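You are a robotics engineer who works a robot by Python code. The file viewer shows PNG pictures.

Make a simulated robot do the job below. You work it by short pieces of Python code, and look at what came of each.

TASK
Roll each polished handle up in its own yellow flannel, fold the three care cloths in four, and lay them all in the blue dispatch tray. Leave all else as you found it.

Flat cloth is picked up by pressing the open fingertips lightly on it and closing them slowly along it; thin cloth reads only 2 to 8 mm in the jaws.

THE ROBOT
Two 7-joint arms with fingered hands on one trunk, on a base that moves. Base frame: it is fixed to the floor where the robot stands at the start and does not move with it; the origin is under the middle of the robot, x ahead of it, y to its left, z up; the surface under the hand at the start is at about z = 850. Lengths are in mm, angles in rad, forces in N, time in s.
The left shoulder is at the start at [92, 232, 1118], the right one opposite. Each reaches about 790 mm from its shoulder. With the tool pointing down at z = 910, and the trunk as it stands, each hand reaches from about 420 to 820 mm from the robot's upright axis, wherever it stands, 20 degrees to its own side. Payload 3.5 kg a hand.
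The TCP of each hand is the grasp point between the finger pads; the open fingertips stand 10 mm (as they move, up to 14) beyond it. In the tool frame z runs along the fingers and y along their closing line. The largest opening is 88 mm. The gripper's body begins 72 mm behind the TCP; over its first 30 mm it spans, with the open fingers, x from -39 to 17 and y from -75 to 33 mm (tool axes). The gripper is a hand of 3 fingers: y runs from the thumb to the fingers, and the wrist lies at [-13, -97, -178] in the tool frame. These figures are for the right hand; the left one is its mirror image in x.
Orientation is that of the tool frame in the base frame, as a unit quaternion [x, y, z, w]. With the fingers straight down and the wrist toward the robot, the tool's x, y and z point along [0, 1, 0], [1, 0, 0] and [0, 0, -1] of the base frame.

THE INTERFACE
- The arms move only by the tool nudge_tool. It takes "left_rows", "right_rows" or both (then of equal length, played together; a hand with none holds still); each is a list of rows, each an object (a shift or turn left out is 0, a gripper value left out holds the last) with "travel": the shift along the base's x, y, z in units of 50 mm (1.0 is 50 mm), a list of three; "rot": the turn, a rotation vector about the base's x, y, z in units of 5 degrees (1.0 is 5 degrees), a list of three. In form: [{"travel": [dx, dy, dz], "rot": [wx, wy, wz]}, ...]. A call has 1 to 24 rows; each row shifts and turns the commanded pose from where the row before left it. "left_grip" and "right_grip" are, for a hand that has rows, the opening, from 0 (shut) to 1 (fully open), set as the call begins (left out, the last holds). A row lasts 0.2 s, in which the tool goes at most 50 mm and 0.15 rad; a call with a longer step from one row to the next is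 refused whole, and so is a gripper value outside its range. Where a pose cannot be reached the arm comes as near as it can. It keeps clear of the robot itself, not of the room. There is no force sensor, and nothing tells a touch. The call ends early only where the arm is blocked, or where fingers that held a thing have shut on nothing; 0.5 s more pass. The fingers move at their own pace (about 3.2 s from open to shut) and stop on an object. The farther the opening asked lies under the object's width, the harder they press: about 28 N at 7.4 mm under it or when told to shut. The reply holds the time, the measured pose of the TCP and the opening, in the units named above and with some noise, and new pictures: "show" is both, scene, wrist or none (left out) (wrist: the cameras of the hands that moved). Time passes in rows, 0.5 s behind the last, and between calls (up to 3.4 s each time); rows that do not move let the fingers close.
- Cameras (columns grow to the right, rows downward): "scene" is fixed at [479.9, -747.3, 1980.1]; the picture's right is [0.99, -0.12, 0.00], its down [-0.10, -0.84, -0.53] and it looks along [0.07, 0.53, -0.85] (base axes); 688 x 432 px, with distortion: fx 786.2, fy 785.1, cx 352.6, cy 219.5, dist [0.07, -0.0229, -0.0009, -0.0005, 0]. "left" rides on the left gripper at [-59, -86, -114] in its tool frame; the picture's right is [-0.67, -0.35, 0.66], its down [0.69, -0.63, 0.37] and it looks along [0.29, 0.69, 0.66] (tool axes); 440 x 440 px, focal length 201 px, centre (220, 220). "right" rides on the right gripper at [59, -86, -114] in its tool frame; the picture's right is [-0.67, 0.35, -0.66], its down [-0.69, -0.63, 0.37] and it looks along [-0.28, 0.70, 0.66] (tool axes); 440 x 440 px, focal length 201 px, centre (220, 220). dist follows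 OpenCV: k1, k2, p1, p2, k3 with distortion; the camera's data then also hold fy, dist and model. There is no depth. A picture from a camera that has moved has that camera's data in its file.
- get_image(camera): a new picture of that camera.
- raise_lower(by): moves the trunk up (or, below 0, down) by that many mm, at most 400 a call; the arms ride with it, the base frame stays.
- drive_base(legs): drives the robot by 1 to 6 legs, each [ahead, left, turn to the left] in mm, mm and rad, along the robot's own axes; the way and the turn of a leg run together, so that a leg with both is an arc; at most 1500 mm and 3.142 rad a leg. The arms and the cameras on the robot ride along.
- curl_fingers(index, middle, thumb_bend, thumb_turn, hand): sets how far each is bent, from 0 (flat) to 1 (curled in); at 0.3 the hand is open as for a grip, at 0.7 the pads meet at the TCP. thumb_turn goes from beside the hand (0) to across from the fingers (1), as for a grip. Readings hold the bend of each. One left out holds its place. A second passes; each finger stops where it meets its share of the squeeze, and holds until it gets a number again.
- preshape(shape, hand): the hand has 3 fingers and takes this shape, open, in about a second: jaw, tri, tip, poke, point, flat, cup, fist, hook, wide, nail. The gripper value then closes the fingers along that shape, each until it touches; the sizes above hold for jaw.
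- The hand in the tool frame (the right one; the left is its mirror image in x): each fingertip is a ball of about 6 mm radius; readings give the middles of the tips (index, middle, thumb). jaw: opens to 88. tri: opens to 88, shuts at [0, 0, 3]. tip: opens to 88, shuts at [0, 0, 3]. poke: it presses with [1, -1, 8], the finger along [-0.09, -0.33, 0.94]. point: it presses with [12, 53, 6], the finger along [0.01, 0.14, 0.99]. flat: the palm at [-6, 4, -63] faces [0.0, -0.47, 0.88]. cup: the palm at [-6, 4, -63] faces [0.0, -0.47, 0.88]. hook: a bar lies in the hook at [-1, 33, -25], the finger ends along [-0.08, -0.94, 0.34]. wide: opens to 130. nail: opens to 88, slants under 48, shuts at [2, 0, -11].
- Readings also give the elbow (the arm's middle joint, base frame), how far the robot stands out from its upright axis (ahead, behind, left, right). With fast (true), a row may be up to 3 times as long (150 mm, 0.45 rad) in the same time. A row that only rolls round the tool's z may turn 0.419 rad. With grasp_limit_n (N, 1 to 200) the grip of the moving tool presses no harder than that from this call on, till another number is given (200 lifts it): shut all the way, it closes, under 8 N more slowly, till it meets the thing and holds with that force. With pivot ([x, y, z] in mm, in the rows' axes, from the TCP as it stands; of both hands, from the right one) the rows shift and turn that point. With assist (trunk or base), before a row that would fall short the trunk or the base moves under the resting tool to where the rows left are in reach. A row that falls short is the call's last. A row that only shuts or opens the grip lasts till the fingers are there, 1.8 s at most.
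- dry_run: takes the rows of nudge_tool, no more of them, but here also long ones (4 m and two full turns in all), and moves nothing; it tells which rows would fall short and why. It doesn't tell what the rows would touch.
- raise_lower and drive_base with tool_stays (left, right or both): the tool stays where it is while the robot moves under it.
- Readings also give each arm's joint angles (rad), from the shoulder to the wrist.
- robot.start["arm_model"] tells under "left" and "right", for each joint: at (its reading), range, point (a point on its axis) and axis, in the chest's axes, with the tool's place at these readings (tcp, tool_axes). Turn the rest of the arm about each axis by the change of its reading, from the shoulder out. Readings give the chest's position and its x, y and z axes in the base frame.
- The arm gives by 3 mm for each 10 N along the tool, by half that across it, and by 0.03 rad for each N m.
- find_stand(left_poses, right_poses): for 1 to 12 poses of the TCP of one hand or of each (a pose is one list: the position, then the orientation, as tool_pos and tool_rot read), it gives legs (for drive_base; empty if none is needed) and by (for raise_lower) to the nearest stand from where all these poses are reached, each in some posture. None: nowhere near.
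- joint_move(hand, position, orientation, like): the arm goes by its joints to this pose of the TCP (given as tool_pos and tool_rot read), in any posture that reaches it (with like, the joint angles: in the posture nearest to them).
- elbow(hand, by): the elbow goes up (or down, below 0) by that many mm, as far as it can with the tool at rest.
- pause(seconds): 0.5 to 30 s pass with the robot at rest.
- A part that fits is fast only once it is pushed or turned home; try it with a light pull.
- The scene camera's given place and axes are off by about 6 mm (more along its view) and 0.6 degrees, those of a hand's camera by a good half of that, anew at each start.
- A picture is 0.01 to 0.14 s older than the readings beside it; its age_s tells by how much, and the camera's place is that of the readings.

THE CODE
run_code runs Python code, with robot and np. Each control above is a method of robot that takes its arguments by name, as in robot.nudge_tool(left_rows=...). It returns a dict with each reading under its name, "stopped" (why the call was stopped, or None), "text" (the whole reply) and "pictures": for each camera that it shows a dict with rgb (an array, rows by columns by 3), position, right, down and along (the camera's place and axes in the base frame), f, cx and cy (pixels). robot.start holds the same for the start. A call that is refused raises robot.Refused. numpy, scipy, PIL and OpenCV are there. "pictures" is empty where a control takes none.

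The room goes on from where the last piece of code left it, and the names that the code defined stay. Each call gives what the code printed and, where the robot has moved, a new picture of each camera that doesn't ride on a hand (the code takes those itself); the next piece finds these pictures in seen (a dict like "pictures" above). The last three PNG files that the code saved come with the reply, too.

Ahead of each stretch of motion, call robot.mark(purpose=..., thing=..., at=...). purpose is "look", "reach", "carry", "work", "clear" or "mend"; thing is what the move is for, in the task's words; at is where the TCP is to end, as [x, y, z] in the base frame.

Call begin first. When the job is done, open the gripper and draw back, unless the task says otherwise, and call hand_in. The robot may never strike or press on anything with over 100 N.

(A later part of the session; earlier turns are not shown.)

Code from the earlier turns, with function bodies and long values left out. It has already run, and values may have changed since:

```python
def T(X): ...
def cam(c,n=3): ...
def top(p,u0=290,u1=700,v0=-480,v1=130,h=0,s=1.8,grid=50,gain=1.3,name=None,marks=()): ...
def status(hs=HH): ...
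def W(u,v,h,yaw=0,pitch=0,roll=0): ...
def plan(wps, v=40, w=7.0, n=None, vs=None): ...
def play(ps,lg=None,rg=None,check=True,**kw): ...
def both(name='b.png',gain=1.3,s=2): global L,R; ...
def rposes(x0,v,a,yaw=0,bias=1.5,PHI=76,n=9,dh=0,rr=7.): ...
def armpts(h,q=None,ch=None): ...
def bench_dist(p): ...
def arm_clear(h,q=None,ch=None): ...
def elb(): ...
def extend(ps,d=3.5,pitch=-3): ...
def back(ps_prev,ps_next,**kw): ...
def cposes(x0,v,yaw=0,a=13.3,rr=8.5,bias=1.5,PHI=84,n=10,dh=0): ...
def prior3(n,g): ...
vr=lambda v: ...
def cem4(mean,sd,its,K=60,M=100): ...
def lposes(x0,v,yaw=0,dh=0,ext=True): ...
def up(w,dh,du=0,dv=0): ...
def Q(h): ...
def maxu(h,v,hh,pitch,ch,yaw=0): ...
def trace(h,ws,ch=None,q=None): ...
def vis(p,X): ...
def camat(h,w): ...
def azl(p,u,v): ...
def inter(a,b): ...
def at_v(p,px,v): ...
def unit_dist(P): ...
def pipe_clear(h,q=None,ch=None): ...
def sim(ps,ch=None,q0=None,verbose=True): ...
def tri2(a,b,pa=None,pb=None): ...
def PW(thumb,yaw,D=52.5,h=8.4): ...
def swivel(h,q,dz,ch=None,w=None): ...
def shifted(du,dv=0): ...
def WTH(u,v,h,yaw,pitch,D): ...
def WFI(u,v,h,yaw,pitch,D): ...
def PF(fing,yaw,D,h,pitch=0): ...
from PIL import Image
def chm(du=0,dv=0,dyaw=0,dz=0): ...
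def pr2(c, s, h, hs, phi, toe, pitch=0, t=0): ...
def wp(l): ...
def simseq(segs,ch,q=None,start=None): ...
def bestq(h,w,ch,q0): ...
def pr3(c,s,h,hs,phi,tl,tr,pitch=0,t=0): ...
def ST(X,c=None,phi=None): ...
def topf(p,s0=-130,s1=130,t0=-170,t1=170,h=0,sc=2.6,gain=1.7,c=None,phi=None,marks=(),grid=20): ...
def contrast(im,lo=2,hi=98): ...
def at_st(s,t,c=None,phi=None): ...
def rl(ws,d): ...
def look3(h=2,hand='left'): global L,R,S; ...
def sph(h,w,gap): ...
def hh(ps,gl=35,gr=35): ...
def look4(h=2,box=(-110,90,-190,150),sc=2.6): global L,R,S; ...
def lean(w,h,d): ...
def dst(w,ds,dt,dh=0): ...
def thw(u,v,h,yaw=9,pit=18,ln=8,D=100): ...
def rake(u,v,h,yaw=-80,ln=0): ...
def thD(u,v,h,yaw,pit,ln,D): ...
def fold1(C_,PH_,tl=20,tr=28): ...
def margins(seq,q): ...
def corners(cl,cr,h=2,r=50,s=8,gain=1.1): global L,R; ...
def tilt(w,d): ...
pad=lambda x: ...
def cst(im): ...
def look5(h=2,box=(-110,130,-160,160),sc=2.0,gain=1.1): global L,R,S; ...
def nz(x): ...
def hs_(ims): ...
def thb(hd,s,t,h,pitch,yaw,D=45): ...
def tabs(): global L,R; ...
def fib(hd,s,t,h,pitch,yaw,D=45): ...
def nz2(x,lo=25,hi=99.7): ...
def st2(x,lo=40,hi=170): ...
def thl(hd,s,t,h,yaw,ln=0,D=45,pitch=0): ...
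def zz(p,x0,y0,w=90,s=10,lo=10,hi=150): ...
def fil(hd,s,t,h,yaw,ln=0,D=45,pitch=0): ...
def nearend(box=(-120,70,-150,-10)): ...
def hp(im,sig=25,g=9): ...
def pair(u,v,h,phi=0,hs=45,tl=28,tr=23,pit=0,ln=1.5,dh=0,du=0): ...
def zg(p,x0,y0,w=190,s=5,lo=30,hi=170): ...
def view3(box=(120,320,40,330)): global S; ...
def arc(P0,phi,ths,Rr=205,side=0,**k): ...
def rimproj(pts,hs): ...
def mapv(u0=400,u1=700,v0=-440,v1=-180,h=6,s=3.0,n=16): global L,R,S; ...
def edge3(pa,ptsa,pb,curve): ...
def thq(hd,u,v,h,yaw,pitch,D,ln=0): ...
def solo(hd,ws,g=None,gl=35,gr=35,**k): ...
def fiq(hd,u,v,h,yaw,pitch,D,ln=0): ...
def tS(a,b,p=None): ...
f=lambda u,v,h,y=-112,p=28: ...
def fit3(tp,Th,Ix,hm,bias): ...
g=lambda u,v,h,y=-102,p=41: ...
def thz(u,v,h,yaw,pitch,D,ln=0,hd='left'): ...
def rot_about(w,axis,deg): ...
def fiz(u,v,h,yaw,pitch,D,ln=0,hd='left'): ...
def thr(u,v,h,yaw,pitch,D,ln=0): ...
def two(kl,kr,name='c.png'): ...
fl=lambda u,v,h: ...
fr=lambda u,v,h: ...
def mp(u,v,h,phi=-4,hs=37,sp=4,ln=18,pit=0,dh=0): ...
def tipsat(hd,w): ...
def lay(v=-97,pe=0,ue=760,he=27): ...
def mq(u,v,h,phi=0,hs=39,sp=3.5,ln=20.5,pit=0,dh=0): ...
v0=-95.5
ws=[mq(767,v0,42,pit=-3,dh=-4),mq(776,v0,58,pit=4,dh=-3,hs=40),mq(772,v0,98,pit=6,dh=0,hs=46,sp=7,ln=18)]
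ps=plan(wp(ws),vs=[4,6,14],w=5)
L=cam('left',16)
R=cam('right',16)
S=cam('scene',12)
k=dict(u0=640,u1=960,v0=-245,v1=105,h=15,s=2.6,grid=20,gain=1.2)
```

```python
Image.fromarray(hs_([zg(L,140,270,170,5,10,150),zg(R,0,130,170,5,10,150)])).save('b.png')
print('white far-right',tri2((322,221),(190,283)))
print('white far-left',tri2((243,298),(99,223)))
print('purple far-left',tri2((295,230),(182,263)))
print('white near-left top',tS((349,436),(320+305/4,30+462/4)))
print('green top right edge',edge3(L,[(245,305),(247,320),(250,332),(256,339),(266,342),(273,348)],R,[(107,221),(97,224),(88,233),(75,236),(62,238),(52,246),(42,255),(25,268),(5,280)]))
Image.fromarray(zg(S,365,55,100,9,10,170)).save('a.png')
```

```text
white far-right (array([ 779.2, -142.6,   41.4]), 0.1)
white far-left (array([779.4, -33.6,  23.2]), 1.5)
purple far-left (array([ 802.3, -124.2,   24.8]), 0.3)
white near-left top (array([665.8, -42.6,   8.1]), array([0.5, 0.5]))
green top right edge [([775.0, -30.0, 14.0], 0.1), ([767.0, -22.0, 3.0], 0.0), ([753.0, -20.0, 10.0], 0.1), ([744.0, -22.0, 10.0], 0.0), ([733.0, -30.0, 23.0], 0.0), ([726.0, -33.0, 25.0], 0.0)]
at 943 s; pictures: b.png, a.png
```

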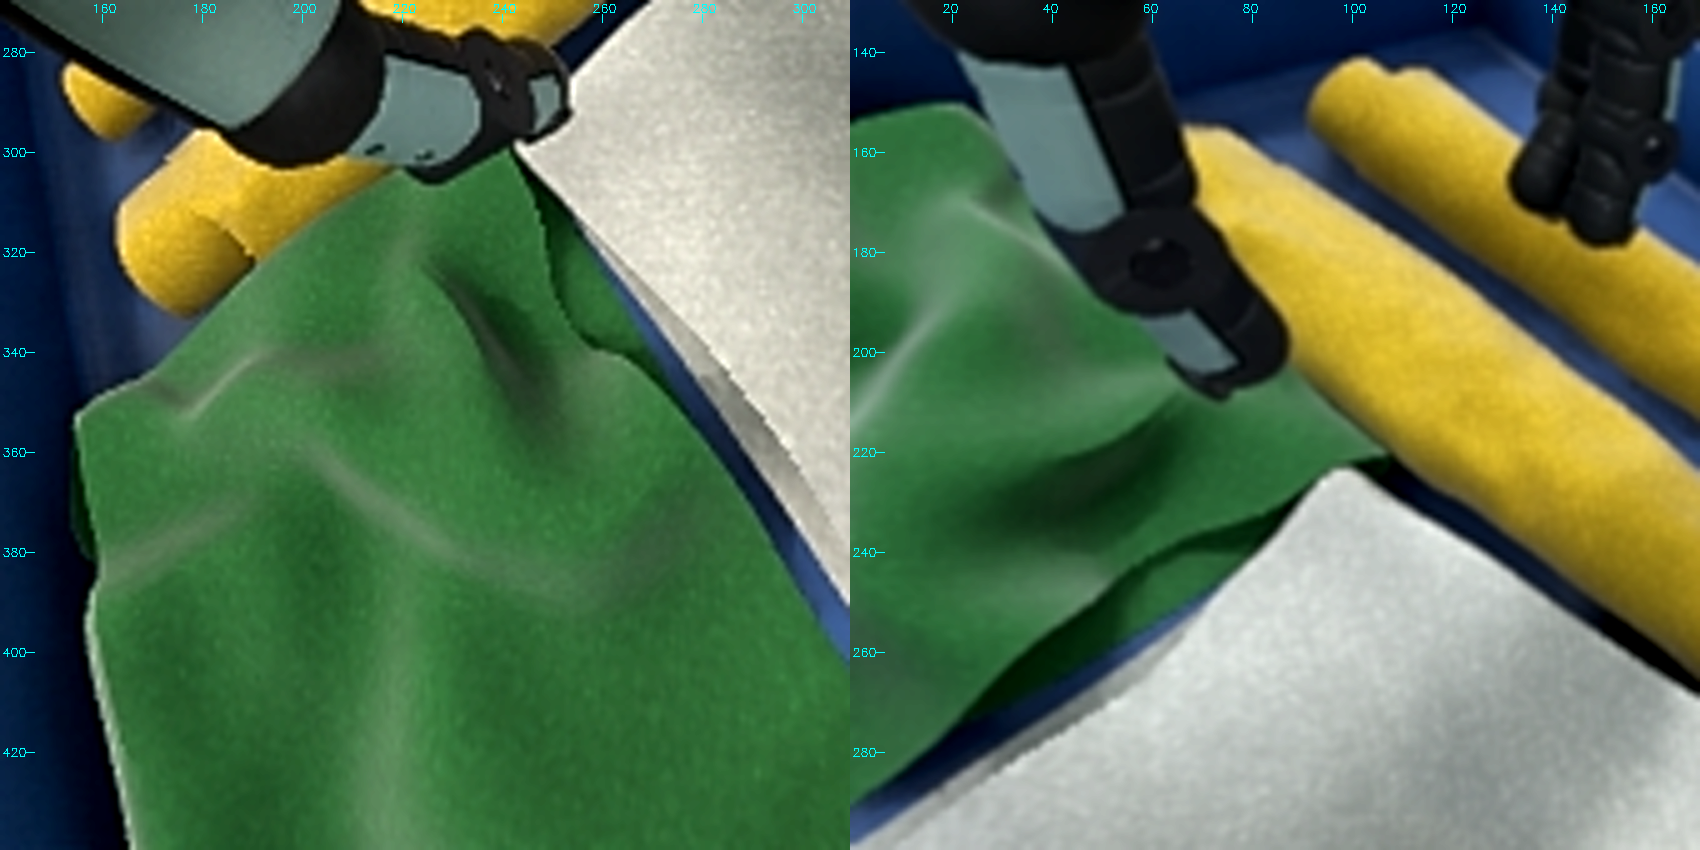

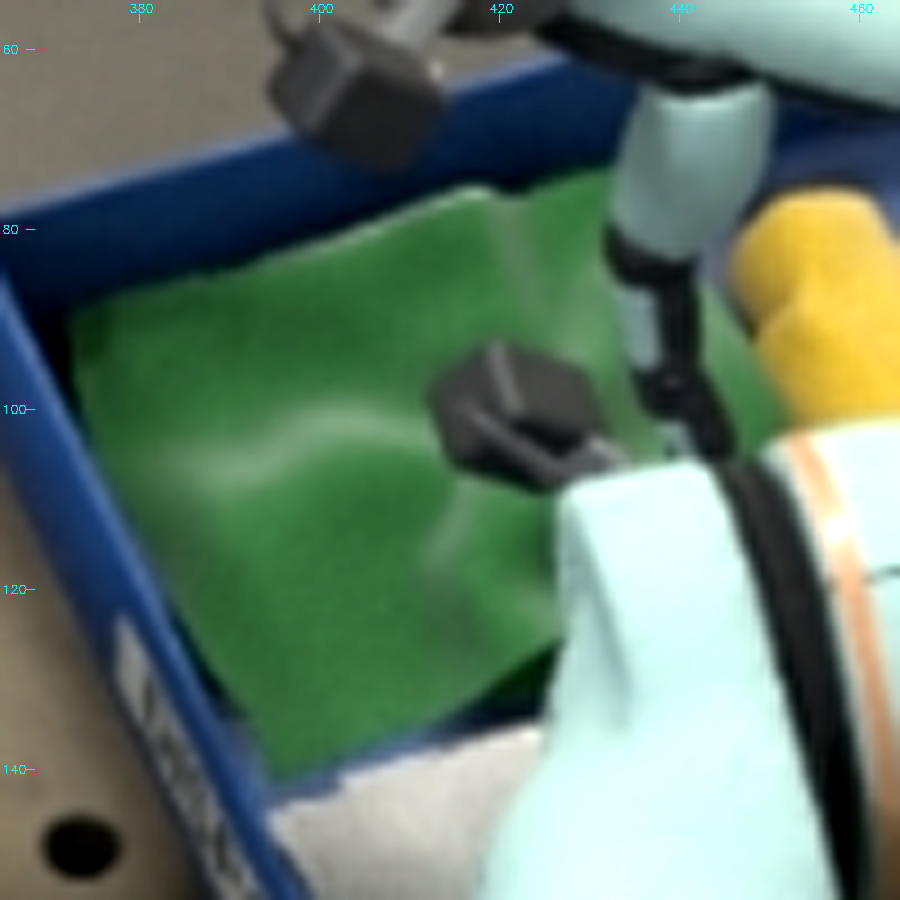

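```python
wl=[W(745,30,125,-14,6),W(690,110,150,-22,8)]
wr=[W(735,-190,125,14,6),W(665,-270,150,22,8)]
ps=plan({'left':wl,'right':wr},v=26,w=6);print(hh(ps,88,88));q=sim(ps)
robot.mark(purpose='clear',thing='blue dispatch tray',at=list(wl[-1][0]))
try: play(ps,88,88)
except RuntimeError as e: print(e)
status()
L=cam('left',16);R=cam('right',16);S=cam('scene',16)
k=dict(u0=640,u1=960,v0=-245,v1=105,h=15,s=2.6,grid=20,gain=1.2)
Image.fromarray(hs_([top(L,**k),top(R,**k)])).save('c.png')
Image.fromarray(zg(S,385,25,220,6,10,190)).save('a.png')
both('b.png',gain=1.3)
```

```text
(np.float64(37.5), 0, 0, 0)
left 9 err 0 margin 0.89 bench 201 pipe 885 dq 0.07 q [ 1.08  1.25 -0.52  1.62  1.7  -1.31  0.53] elbow [334. 283. 226.]
right 9 err 0 margin 0.72 bench 233 pipe 234 dq 0.14 q [ 1.52  0.9  -0.99  1.79  1.41 -1.45  1.28] elbow [ 429. -578.  258.]
left uvh [689.3 108.  150.9] err [-0.7 -2.   0.9] rot err [-0.1  0.1  0.1] gap 82.4 bend [0.3, 0.3, 0.35, 0.98] 
     tips [[733.5, 84.8, 156.0], [738.4, 97.7, 154.9], [643.1, 125.8, 143.0]] q [1.075, 1.251, -0.51, 1.634, 1.703, -1.323, 0.546]
right uvh [ 664.5 -271.6  150.3] err [-0.5 -1.6  0.3] rot err [ 0.1 -0.3  0.1] gap 82.3 bend [0.3, 0.3, 0.35, 0.98] 
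     tips [[708.1, -248.7, 155.2], [714.7, -262.0, 154.9], [619.0, -290.2, 142.0]] q [1.508, 0.904, -0.977, 1.806, 1.412, -1.464, 1.288]
at 946 s; pictures: scene, c.png, a.png, b.png
```

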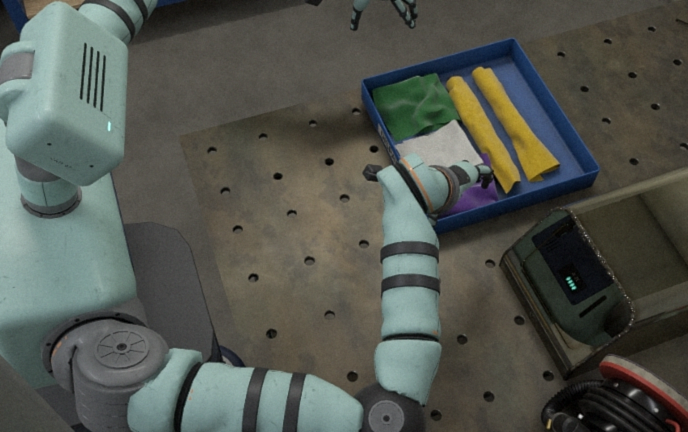

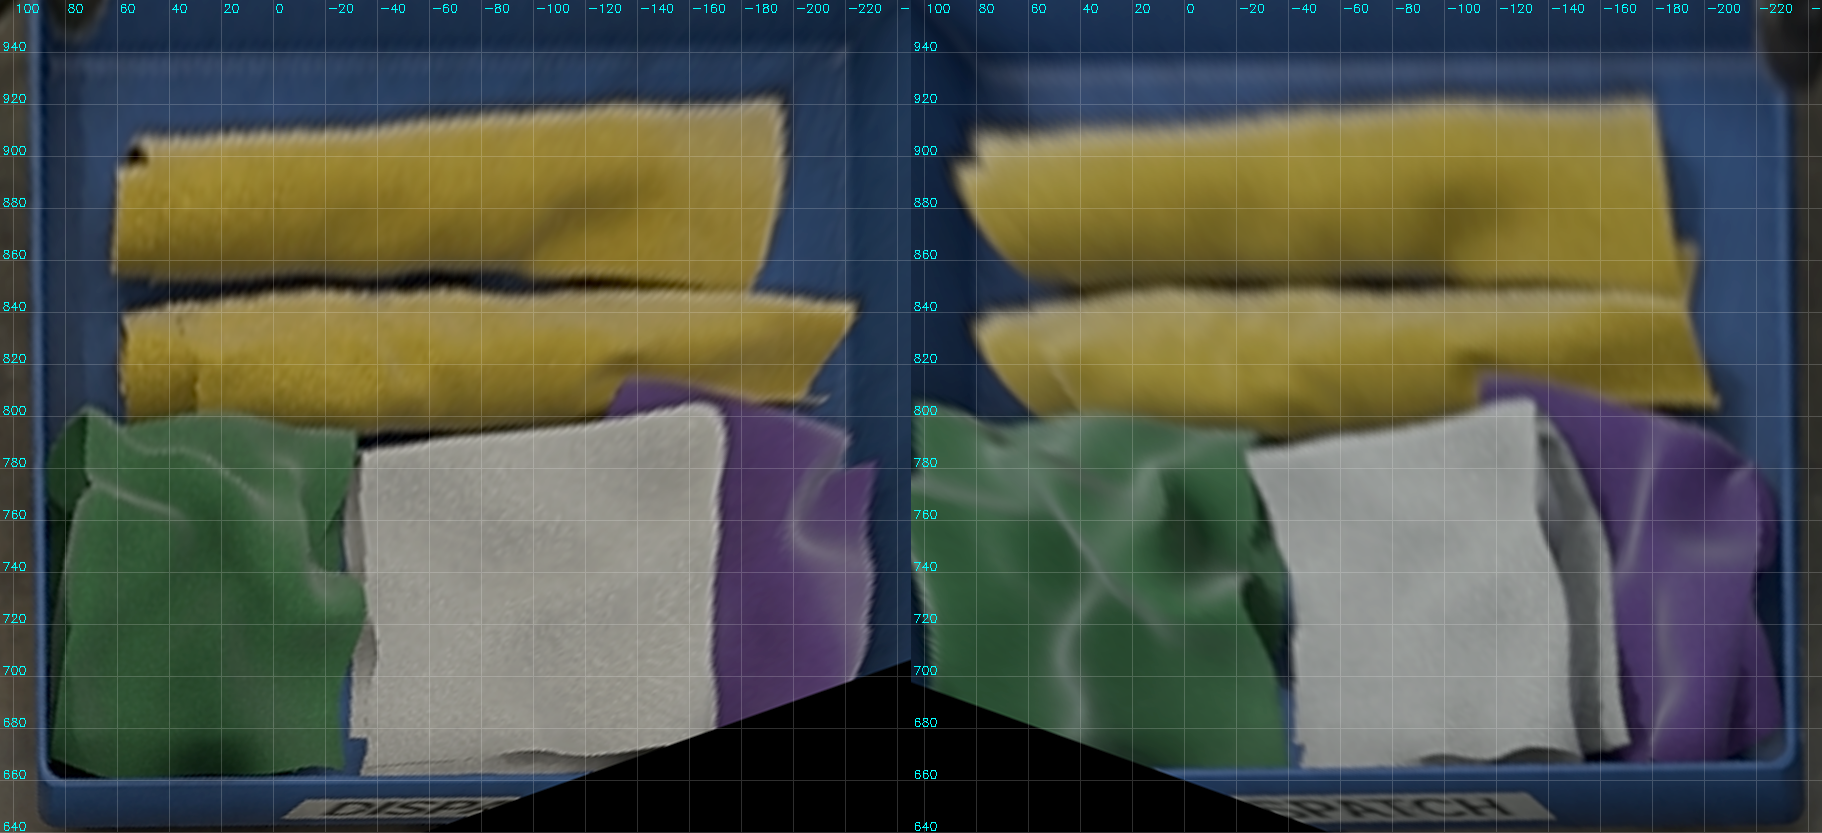

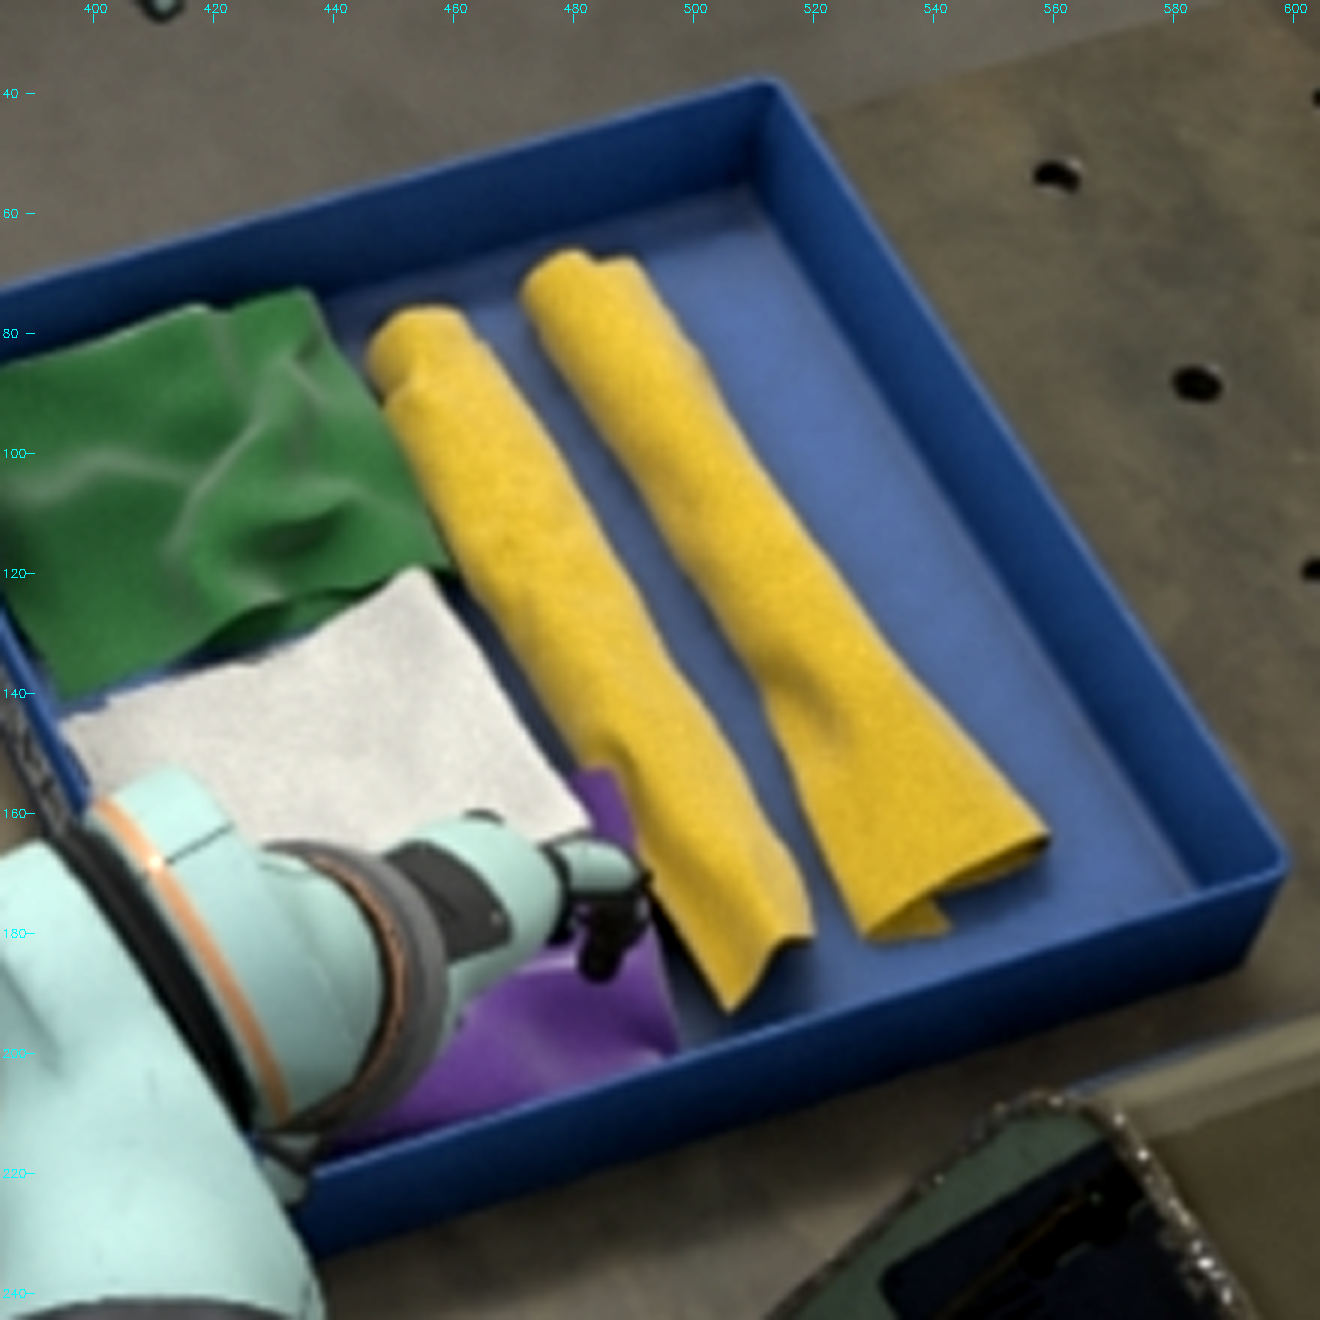

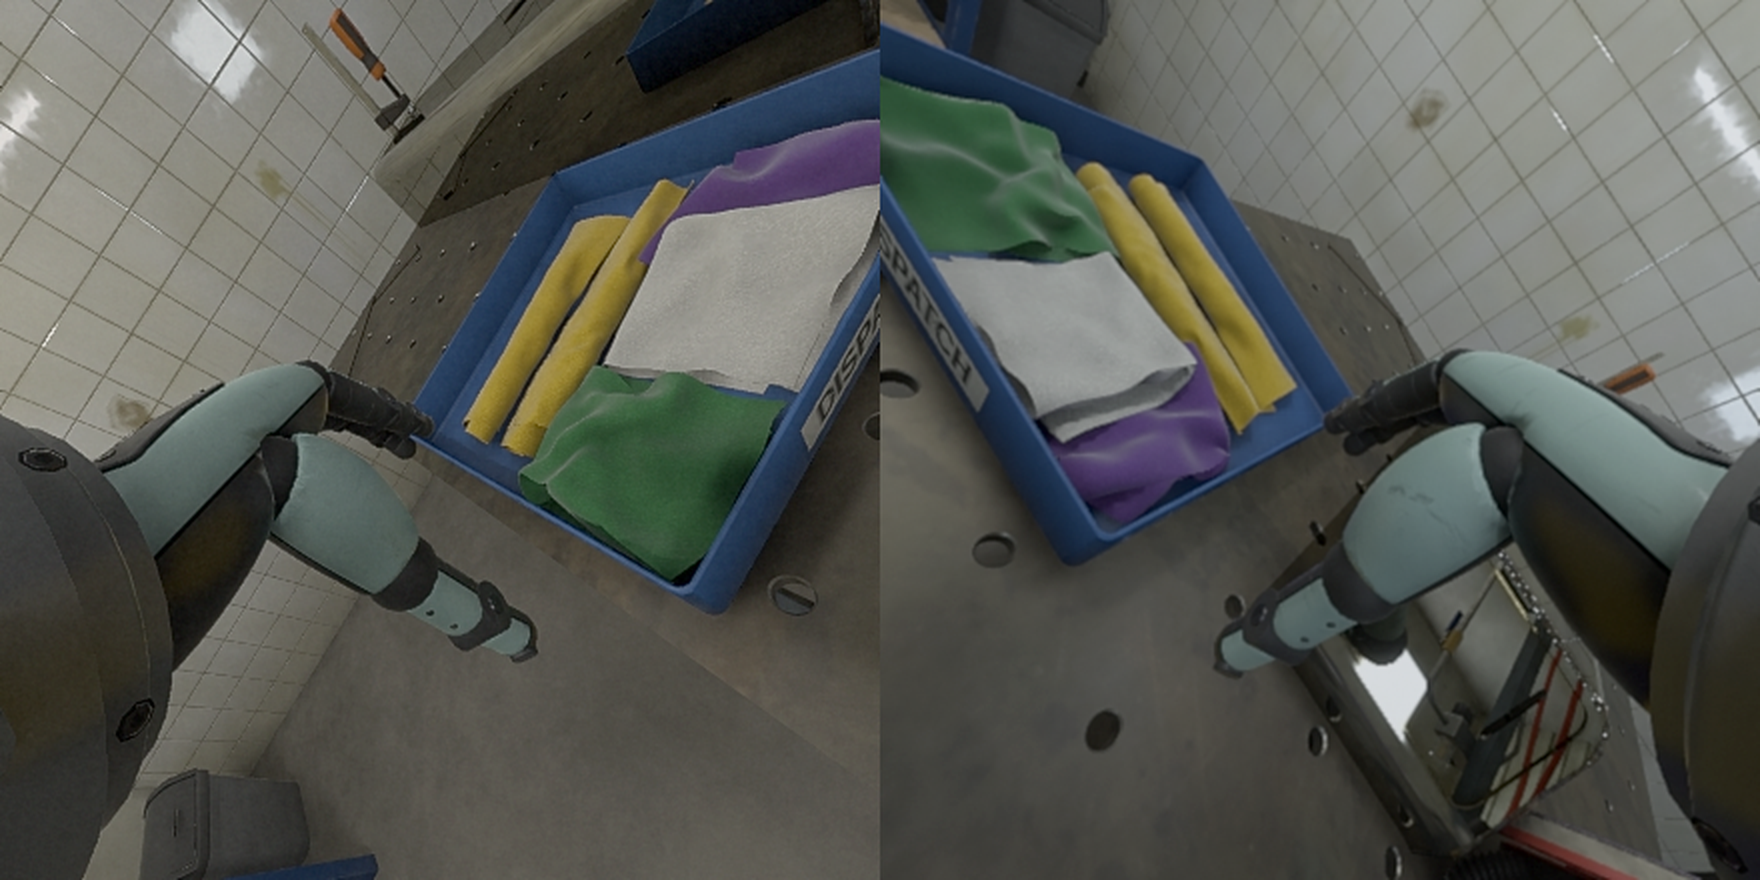

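```python
L=cam('left',32);R=cam('right',32)
Image.fromarray(hs_([zg(L,220,165,80,11,10,170),zg(R,140,150,80,11,10,170)])).save('a.png')
Image.fromarray(hs_([zg(L,280,70,80,11,10,170),zg(R,85,70,80,11,10,170)])).save('c.png')
Image.fromarray(hs_([zg(L,250,150,160,6,5,150),zg(R,30,120,160,6,5,170)])).save('b.png')
```

```text
at 946 s; pictures: a.png, c.png, b.png
```

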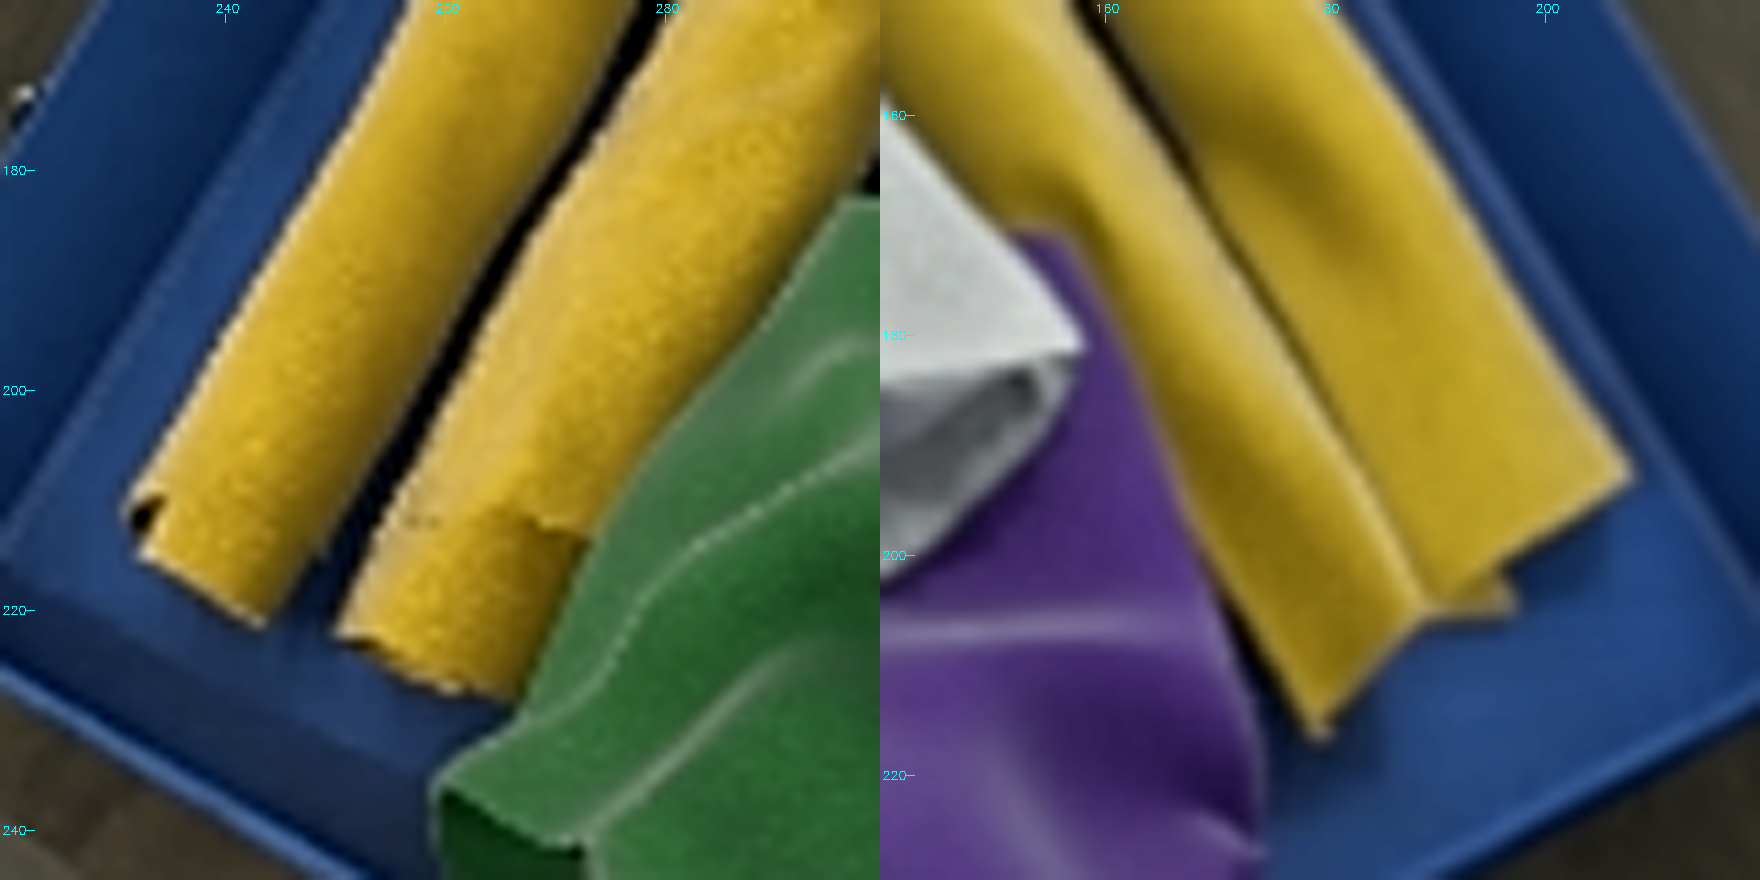

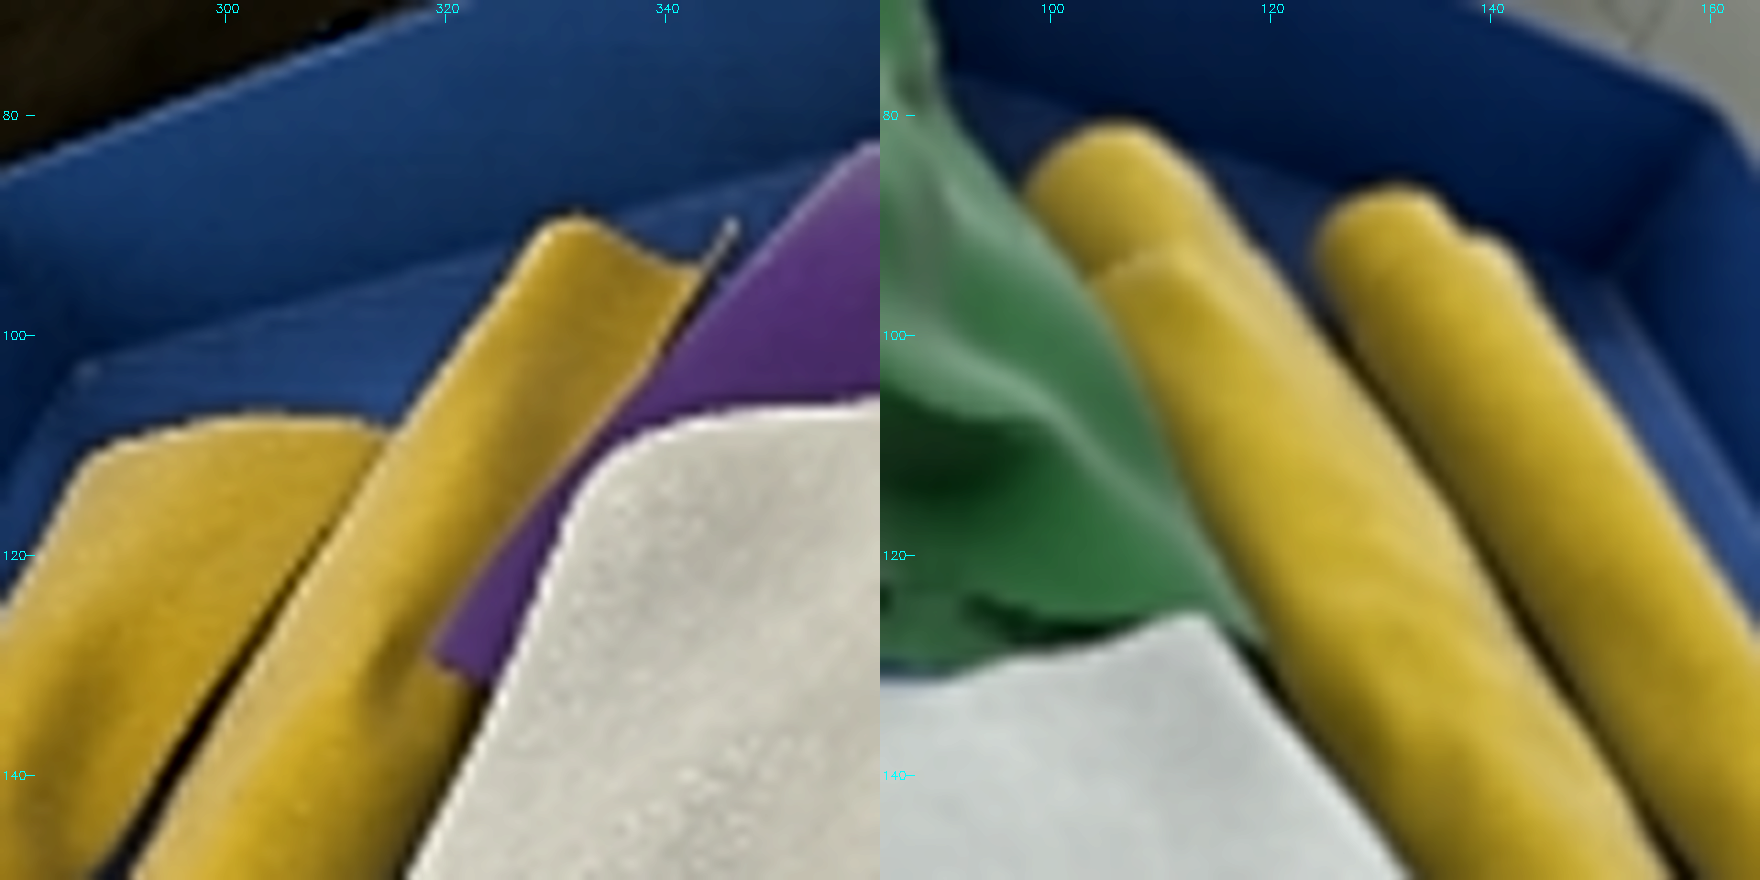

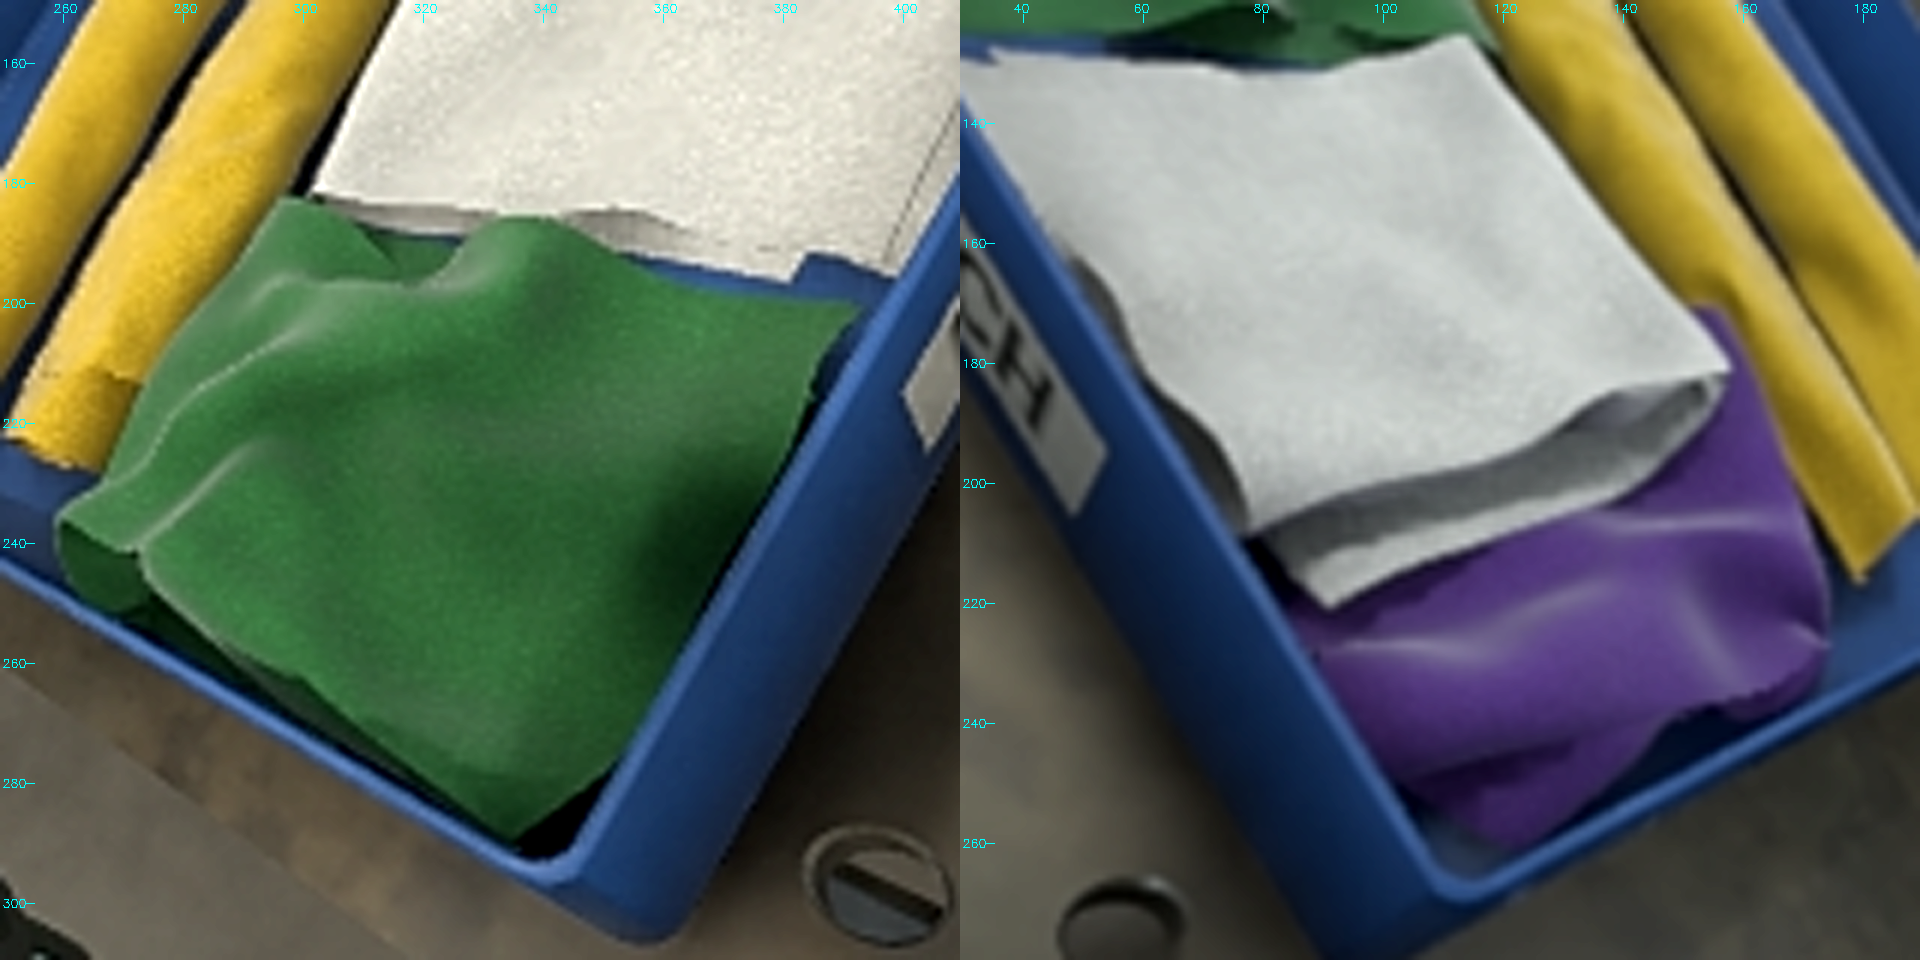

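```python
print('roll2 tail corner',tri2((346,89.5),(179.5,216.5)),tS((179.5,216.5),(506,193),R))
print('white far-right top',tri2((335,110),(157,181.5)))
print('white far-left',tri2((301.5,181),(113,125.5)))
print('white right top edge',edge3(R,[(78,208),(90,203),(110,200),(125,194),(140,184)],L,[(335,110),(345,107),(360,105.5),(380,103),(400,99),(420,96),(439,92)]))
print('green far-left',tri2((259.5,235),(87,64)),tS((259.5,235),(435,72.5)))
print('green left bump',tS((272,241),(418,75)))
print('green right bump',tri2((337,185.5),(76,110)))
Image.fromarray(hs_([zg(L,280,40,160,6,5,170),zg(R,0,20,160,6,5,170)])).save('b.png')
```

```text
roll2 tail corner (array([ 801.5, -206.3,   19.5]), 0.9) (array([ 803.3, -205.9,   16.6]), array([0.2, 0.2]))
white far-right top (array([ 781.2, -145.9,   37. ]), 1.1)
white far-left (array([778.5, -30.6,  22.2]), 1.1)
white right top edge [([670.0, -156.0, 25.0], 4.9), ([677.0, -155.0, 28.0], 0.1), ([701.0, -156.0, 27.0], 0.0), ([723.0, -153.0, 29.0], 0.1), ([747.0, -146.0, 37.0], 0.1)]
green far-left (array([782.9,  72.3,  37. ]), 0.9) (array([785.6,  72.6,  34.6]), array([1.3, 1.3]))
green left bump (array([751.7,  72.4,  42.1]), array([0., 0.]))
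green right bump (array([719.6, -25.9,  34.3]), 2.2)
at 946 s; pictures: b.png
```

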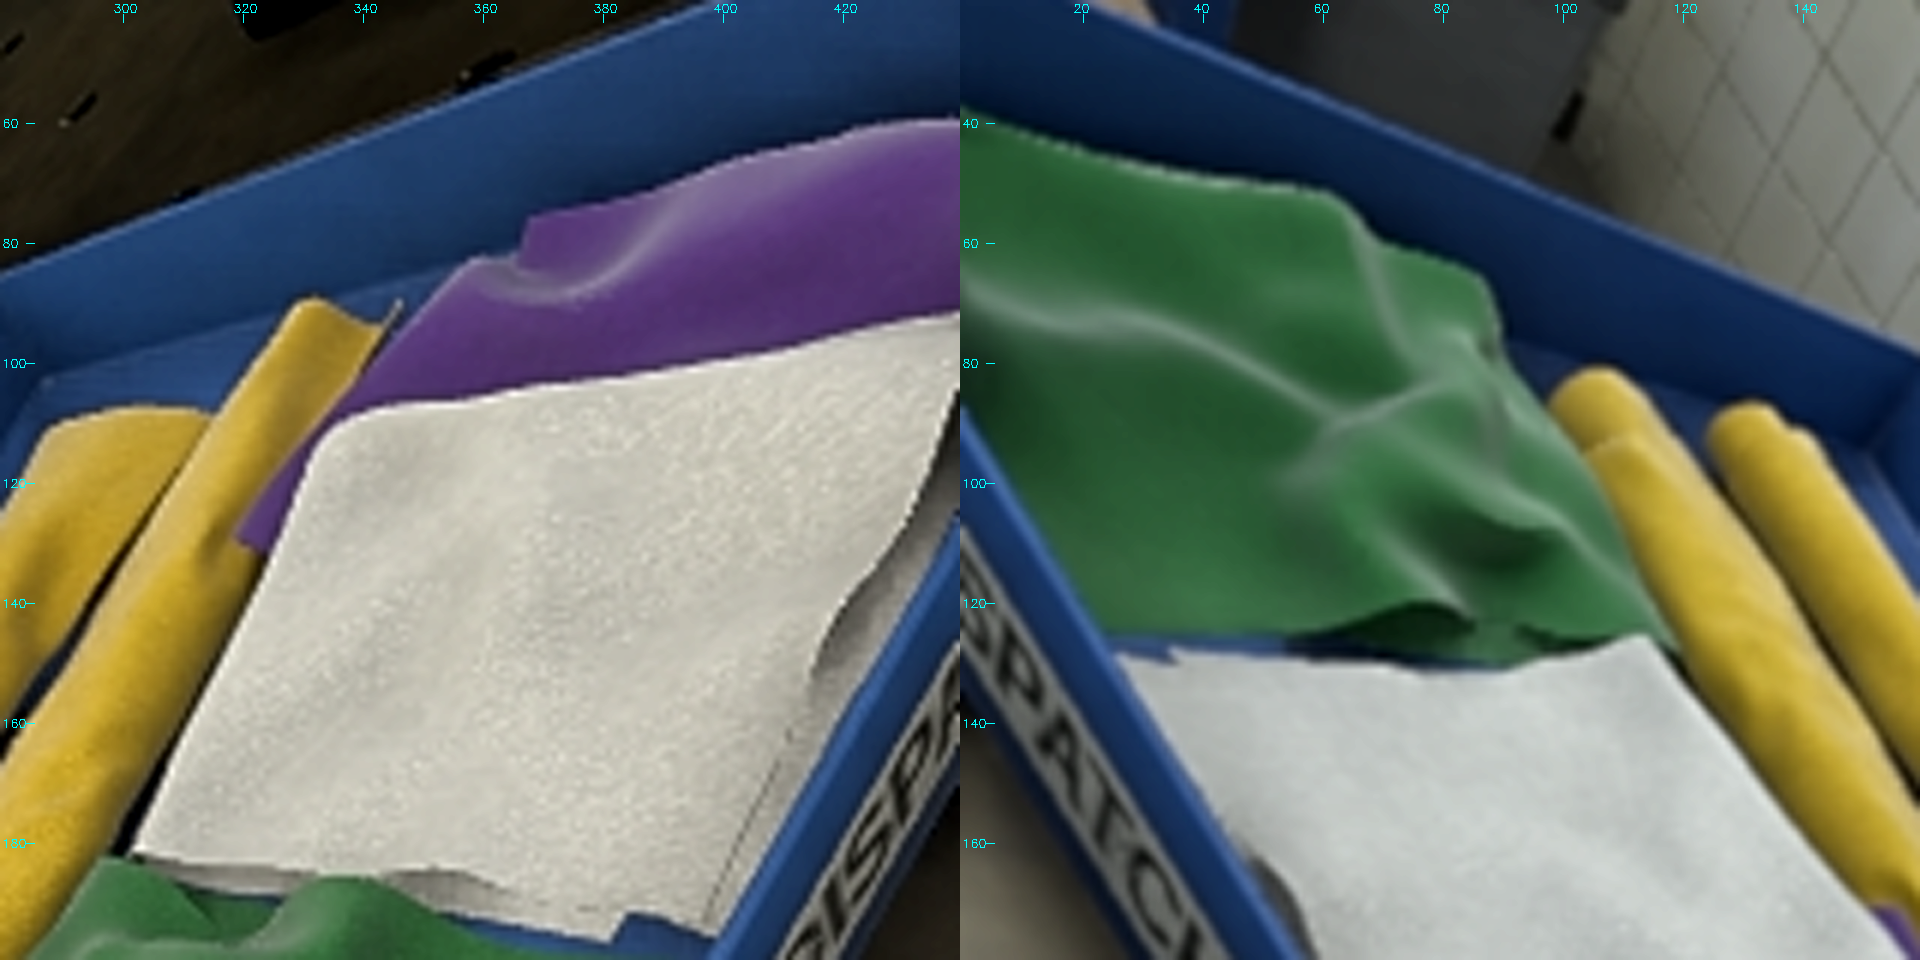

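```python
S=cam('scene',32)
Image.fromarray(hs_([zg(L,250,200,110,8,5,110),zg(S,365,60,110,8,5,150)])).save('b.png')
Sc=[(373,89),(385,85),(400,81),(410,77),(418,75),(422,76.5),(428,74),(435,72.5)]
print('green left edge L/S',edge3(L,[(335,289),(326,283),(318,277),(300,263),(290,258),(280,251),(273,245),(272,241),(266,239),(260,235)],S,Sc))
Rc=[(0,39),(20,45),(40,49),(60,51),(66,56),(70,60),(86,65)]
print('green left edge L/R',edge3(L,[(318,277),(300,263),(290,258),(280,251),(273,245),(272,241),(266,239),(260,235)],R,Rc))
print('green far edge L/R',edge3(L,[(266,230),(272,217),(280,203),(290,193),(296,183)],R,[(86,65),(89,72),(91,80),(97,87),(105,97),(109,107),(114,120),(119,128)]))
print('purple right L/R',edge3(L,[(358,82),(367,76),(380,73),(400,66),(420,61),(438,59)],R,[(174,228),(170,232),(160,236),(148,238),(135,243),(120,247),(104,250)]))
```

```text
green left edge L/S [([668.0, 85.0, 21.0], 1.0), ([676.0, 84.0, 23.0], 0.1), ([685.0, 83.0, 26.0], 0.2), ([709.0, 79.0, 30.0], 0.2), ([724.0, 80.0, 30.0], 0.1), ([738.0, 78.0, 35.0], 0.0), ([751.0, 76.0, 38.0], 0.1), ([752.0, 72.0, 42.0], 0.0), ([768.0, 73.0, 36.0], 0.0), ([781.0, 72.0, 37.0], 0.1)]
green left edge L/R [([688.0, 83.0, 23.0], 1.5), ([711.0, 79.0, 27.0], 0.1), ([724.0, 80.0, 30.0], 0.2), ([738.0, 79.0, 35.0], 0.1), ([750.0, 76.0, 39.0], 0.0), ([756.0, 72.0, 37.0], 0.0), ([770.0, 73.0, 34.0], 0.1), ([782.0, 72.0, 36.0], 0.1)]
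green far edge L/R [([792.0, 59.0, 19.0], 0.0), ([813.0, 32.0, 1.0], 0.0), ([786.0, 15.0, 31.0], 0.0), ([748.0, 10.0, 64.0], 0.0), ([739.0, 0.0, 74.0], 0.0)]
purple right L/R [([787.0, -219.0, 15.0], 4.6), ([776.0, -220.0, 22.0], 1.3), ([761.0, -223.0, 20.0], 0.1), ([736.0, -221.0, 23.0], 0.1), ([714.0, -218.0, 24.0], 0.1), ([697.0, -216.0, 21.0], 0.1)]
at 946 s; pictures: b.png
```

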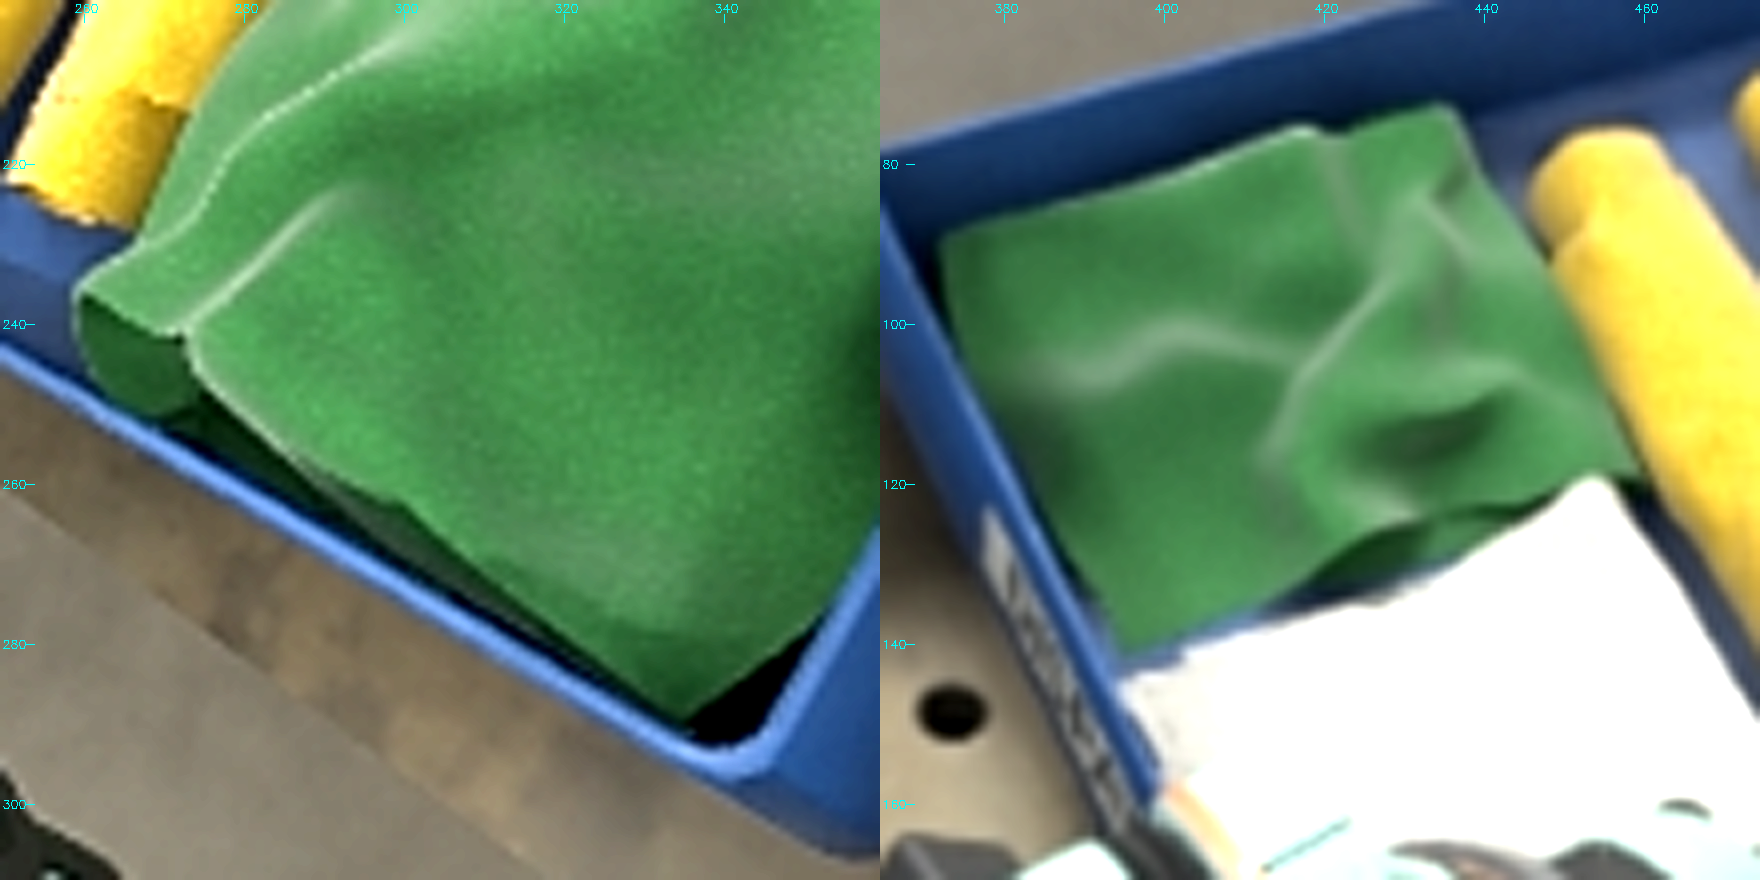

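```python
def gp(u,v,h,yaw=-4,pit=0,ln=-3): return lean(W(u,v,h,yaw,pit),'left',ln)
wl=[gp(735,80,110,-12,4,-1),gp(757,64,58),gp(760,64,36),gp(763,64,14.5)]
ps=plan({'left':wl},vs=[12,11,8,6],w=5);print(len(ps['left']));sim(ps)
for w_ in ps['left']: print(T(w_[0]).round(),end=' ')
w_=wl[-1]
print([T(w_[0]+w_[1].apply(t)).round(1).tolist() for t in [(-4.5,19,4),(8.7,19.5,3),(0,-20,4)]])
print([ (T(p).round().tolist(),r) for p,r in sph('left',w_,26)])
```

```text
19
left 19 err 0 margin 0.91 bench 182 pipe 891 dq 0.04 q [ 1.2   0.85 -0.79  1.23  1.25 -1.31  0.87] elbow [406. 193. 176.]
[694. 107. 147.] [701. 103. 141.] [709.  97. 135.] [718.  91. 128.] [726.  86. 120.] [733.  81. 113.] [738.  77. 105.] [743.  74.  95.] [748.  70.  85.] [752.  67.  75.] [755.  65.  66.] [757.  64.  57.] [758.  64.  49.] [759.  64.  41.] [760.  64.  34.] [761.  64.  28.] [762.  64.  22.] [763.  64.  17.] [763.  64.  14.] [[781.7, 58.4, 10.3], [783.1, 71.5, 12.0], [743.1, 65.6, 10.5]]
[([664.0, 2.0, 133.0], 22), ([668.0, 29.0, 147.0], 12), ([748.0, 66.0, 100.0], 27), ([708.0, 70.0, 135.0], 36), ([666.0, 74.0, 193.0], 48), ([804.0, 59.0, 52.0], 14), ([783.0, 62.0, 80.0], 20), ([783.0, 65.0, 15.0], 13), ([744.0, 65.0, 14.0], 7), ([730.0, 64.0, 59.0], 13)]
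at 946 s; pictures: none, as the robot has not moved
```

```python
robot.mark(purpose='work',thing='green care cloth',at=list(wl[-1][0]))
try: play(ps,26)
except RuntimeError as e: print(e)
status(['left'])
L=cam('left',8);R=cam('right',8);S=cam('scene',8)
Image.fromarray(hs_([zg(L,130,130,240,4,5,150),zg(R,0,20,160,6,5,170)])).save('b.png')
Image.fromarray(zg(S,365,40,130,8,5,170)).save('a.png')
```

```text
left uvh [762.2  62.7  15.4] err [-0.8 -1.3  0.9] rot err [ 0.1 -0.1 -0.2] gap 25.4 bend [0.58, 0.58, 0.58, 1.0] 
     tips [[781.0, 55.9, 12.2], [782.0, 70.2, 12.0], [742.2, 64.8, 13.0]] q [1.196, 0.862, -0.778, 1.262, 1.248, -1.323, 0.878]
at 951 s; pictures: scene, b.png, a.png
```

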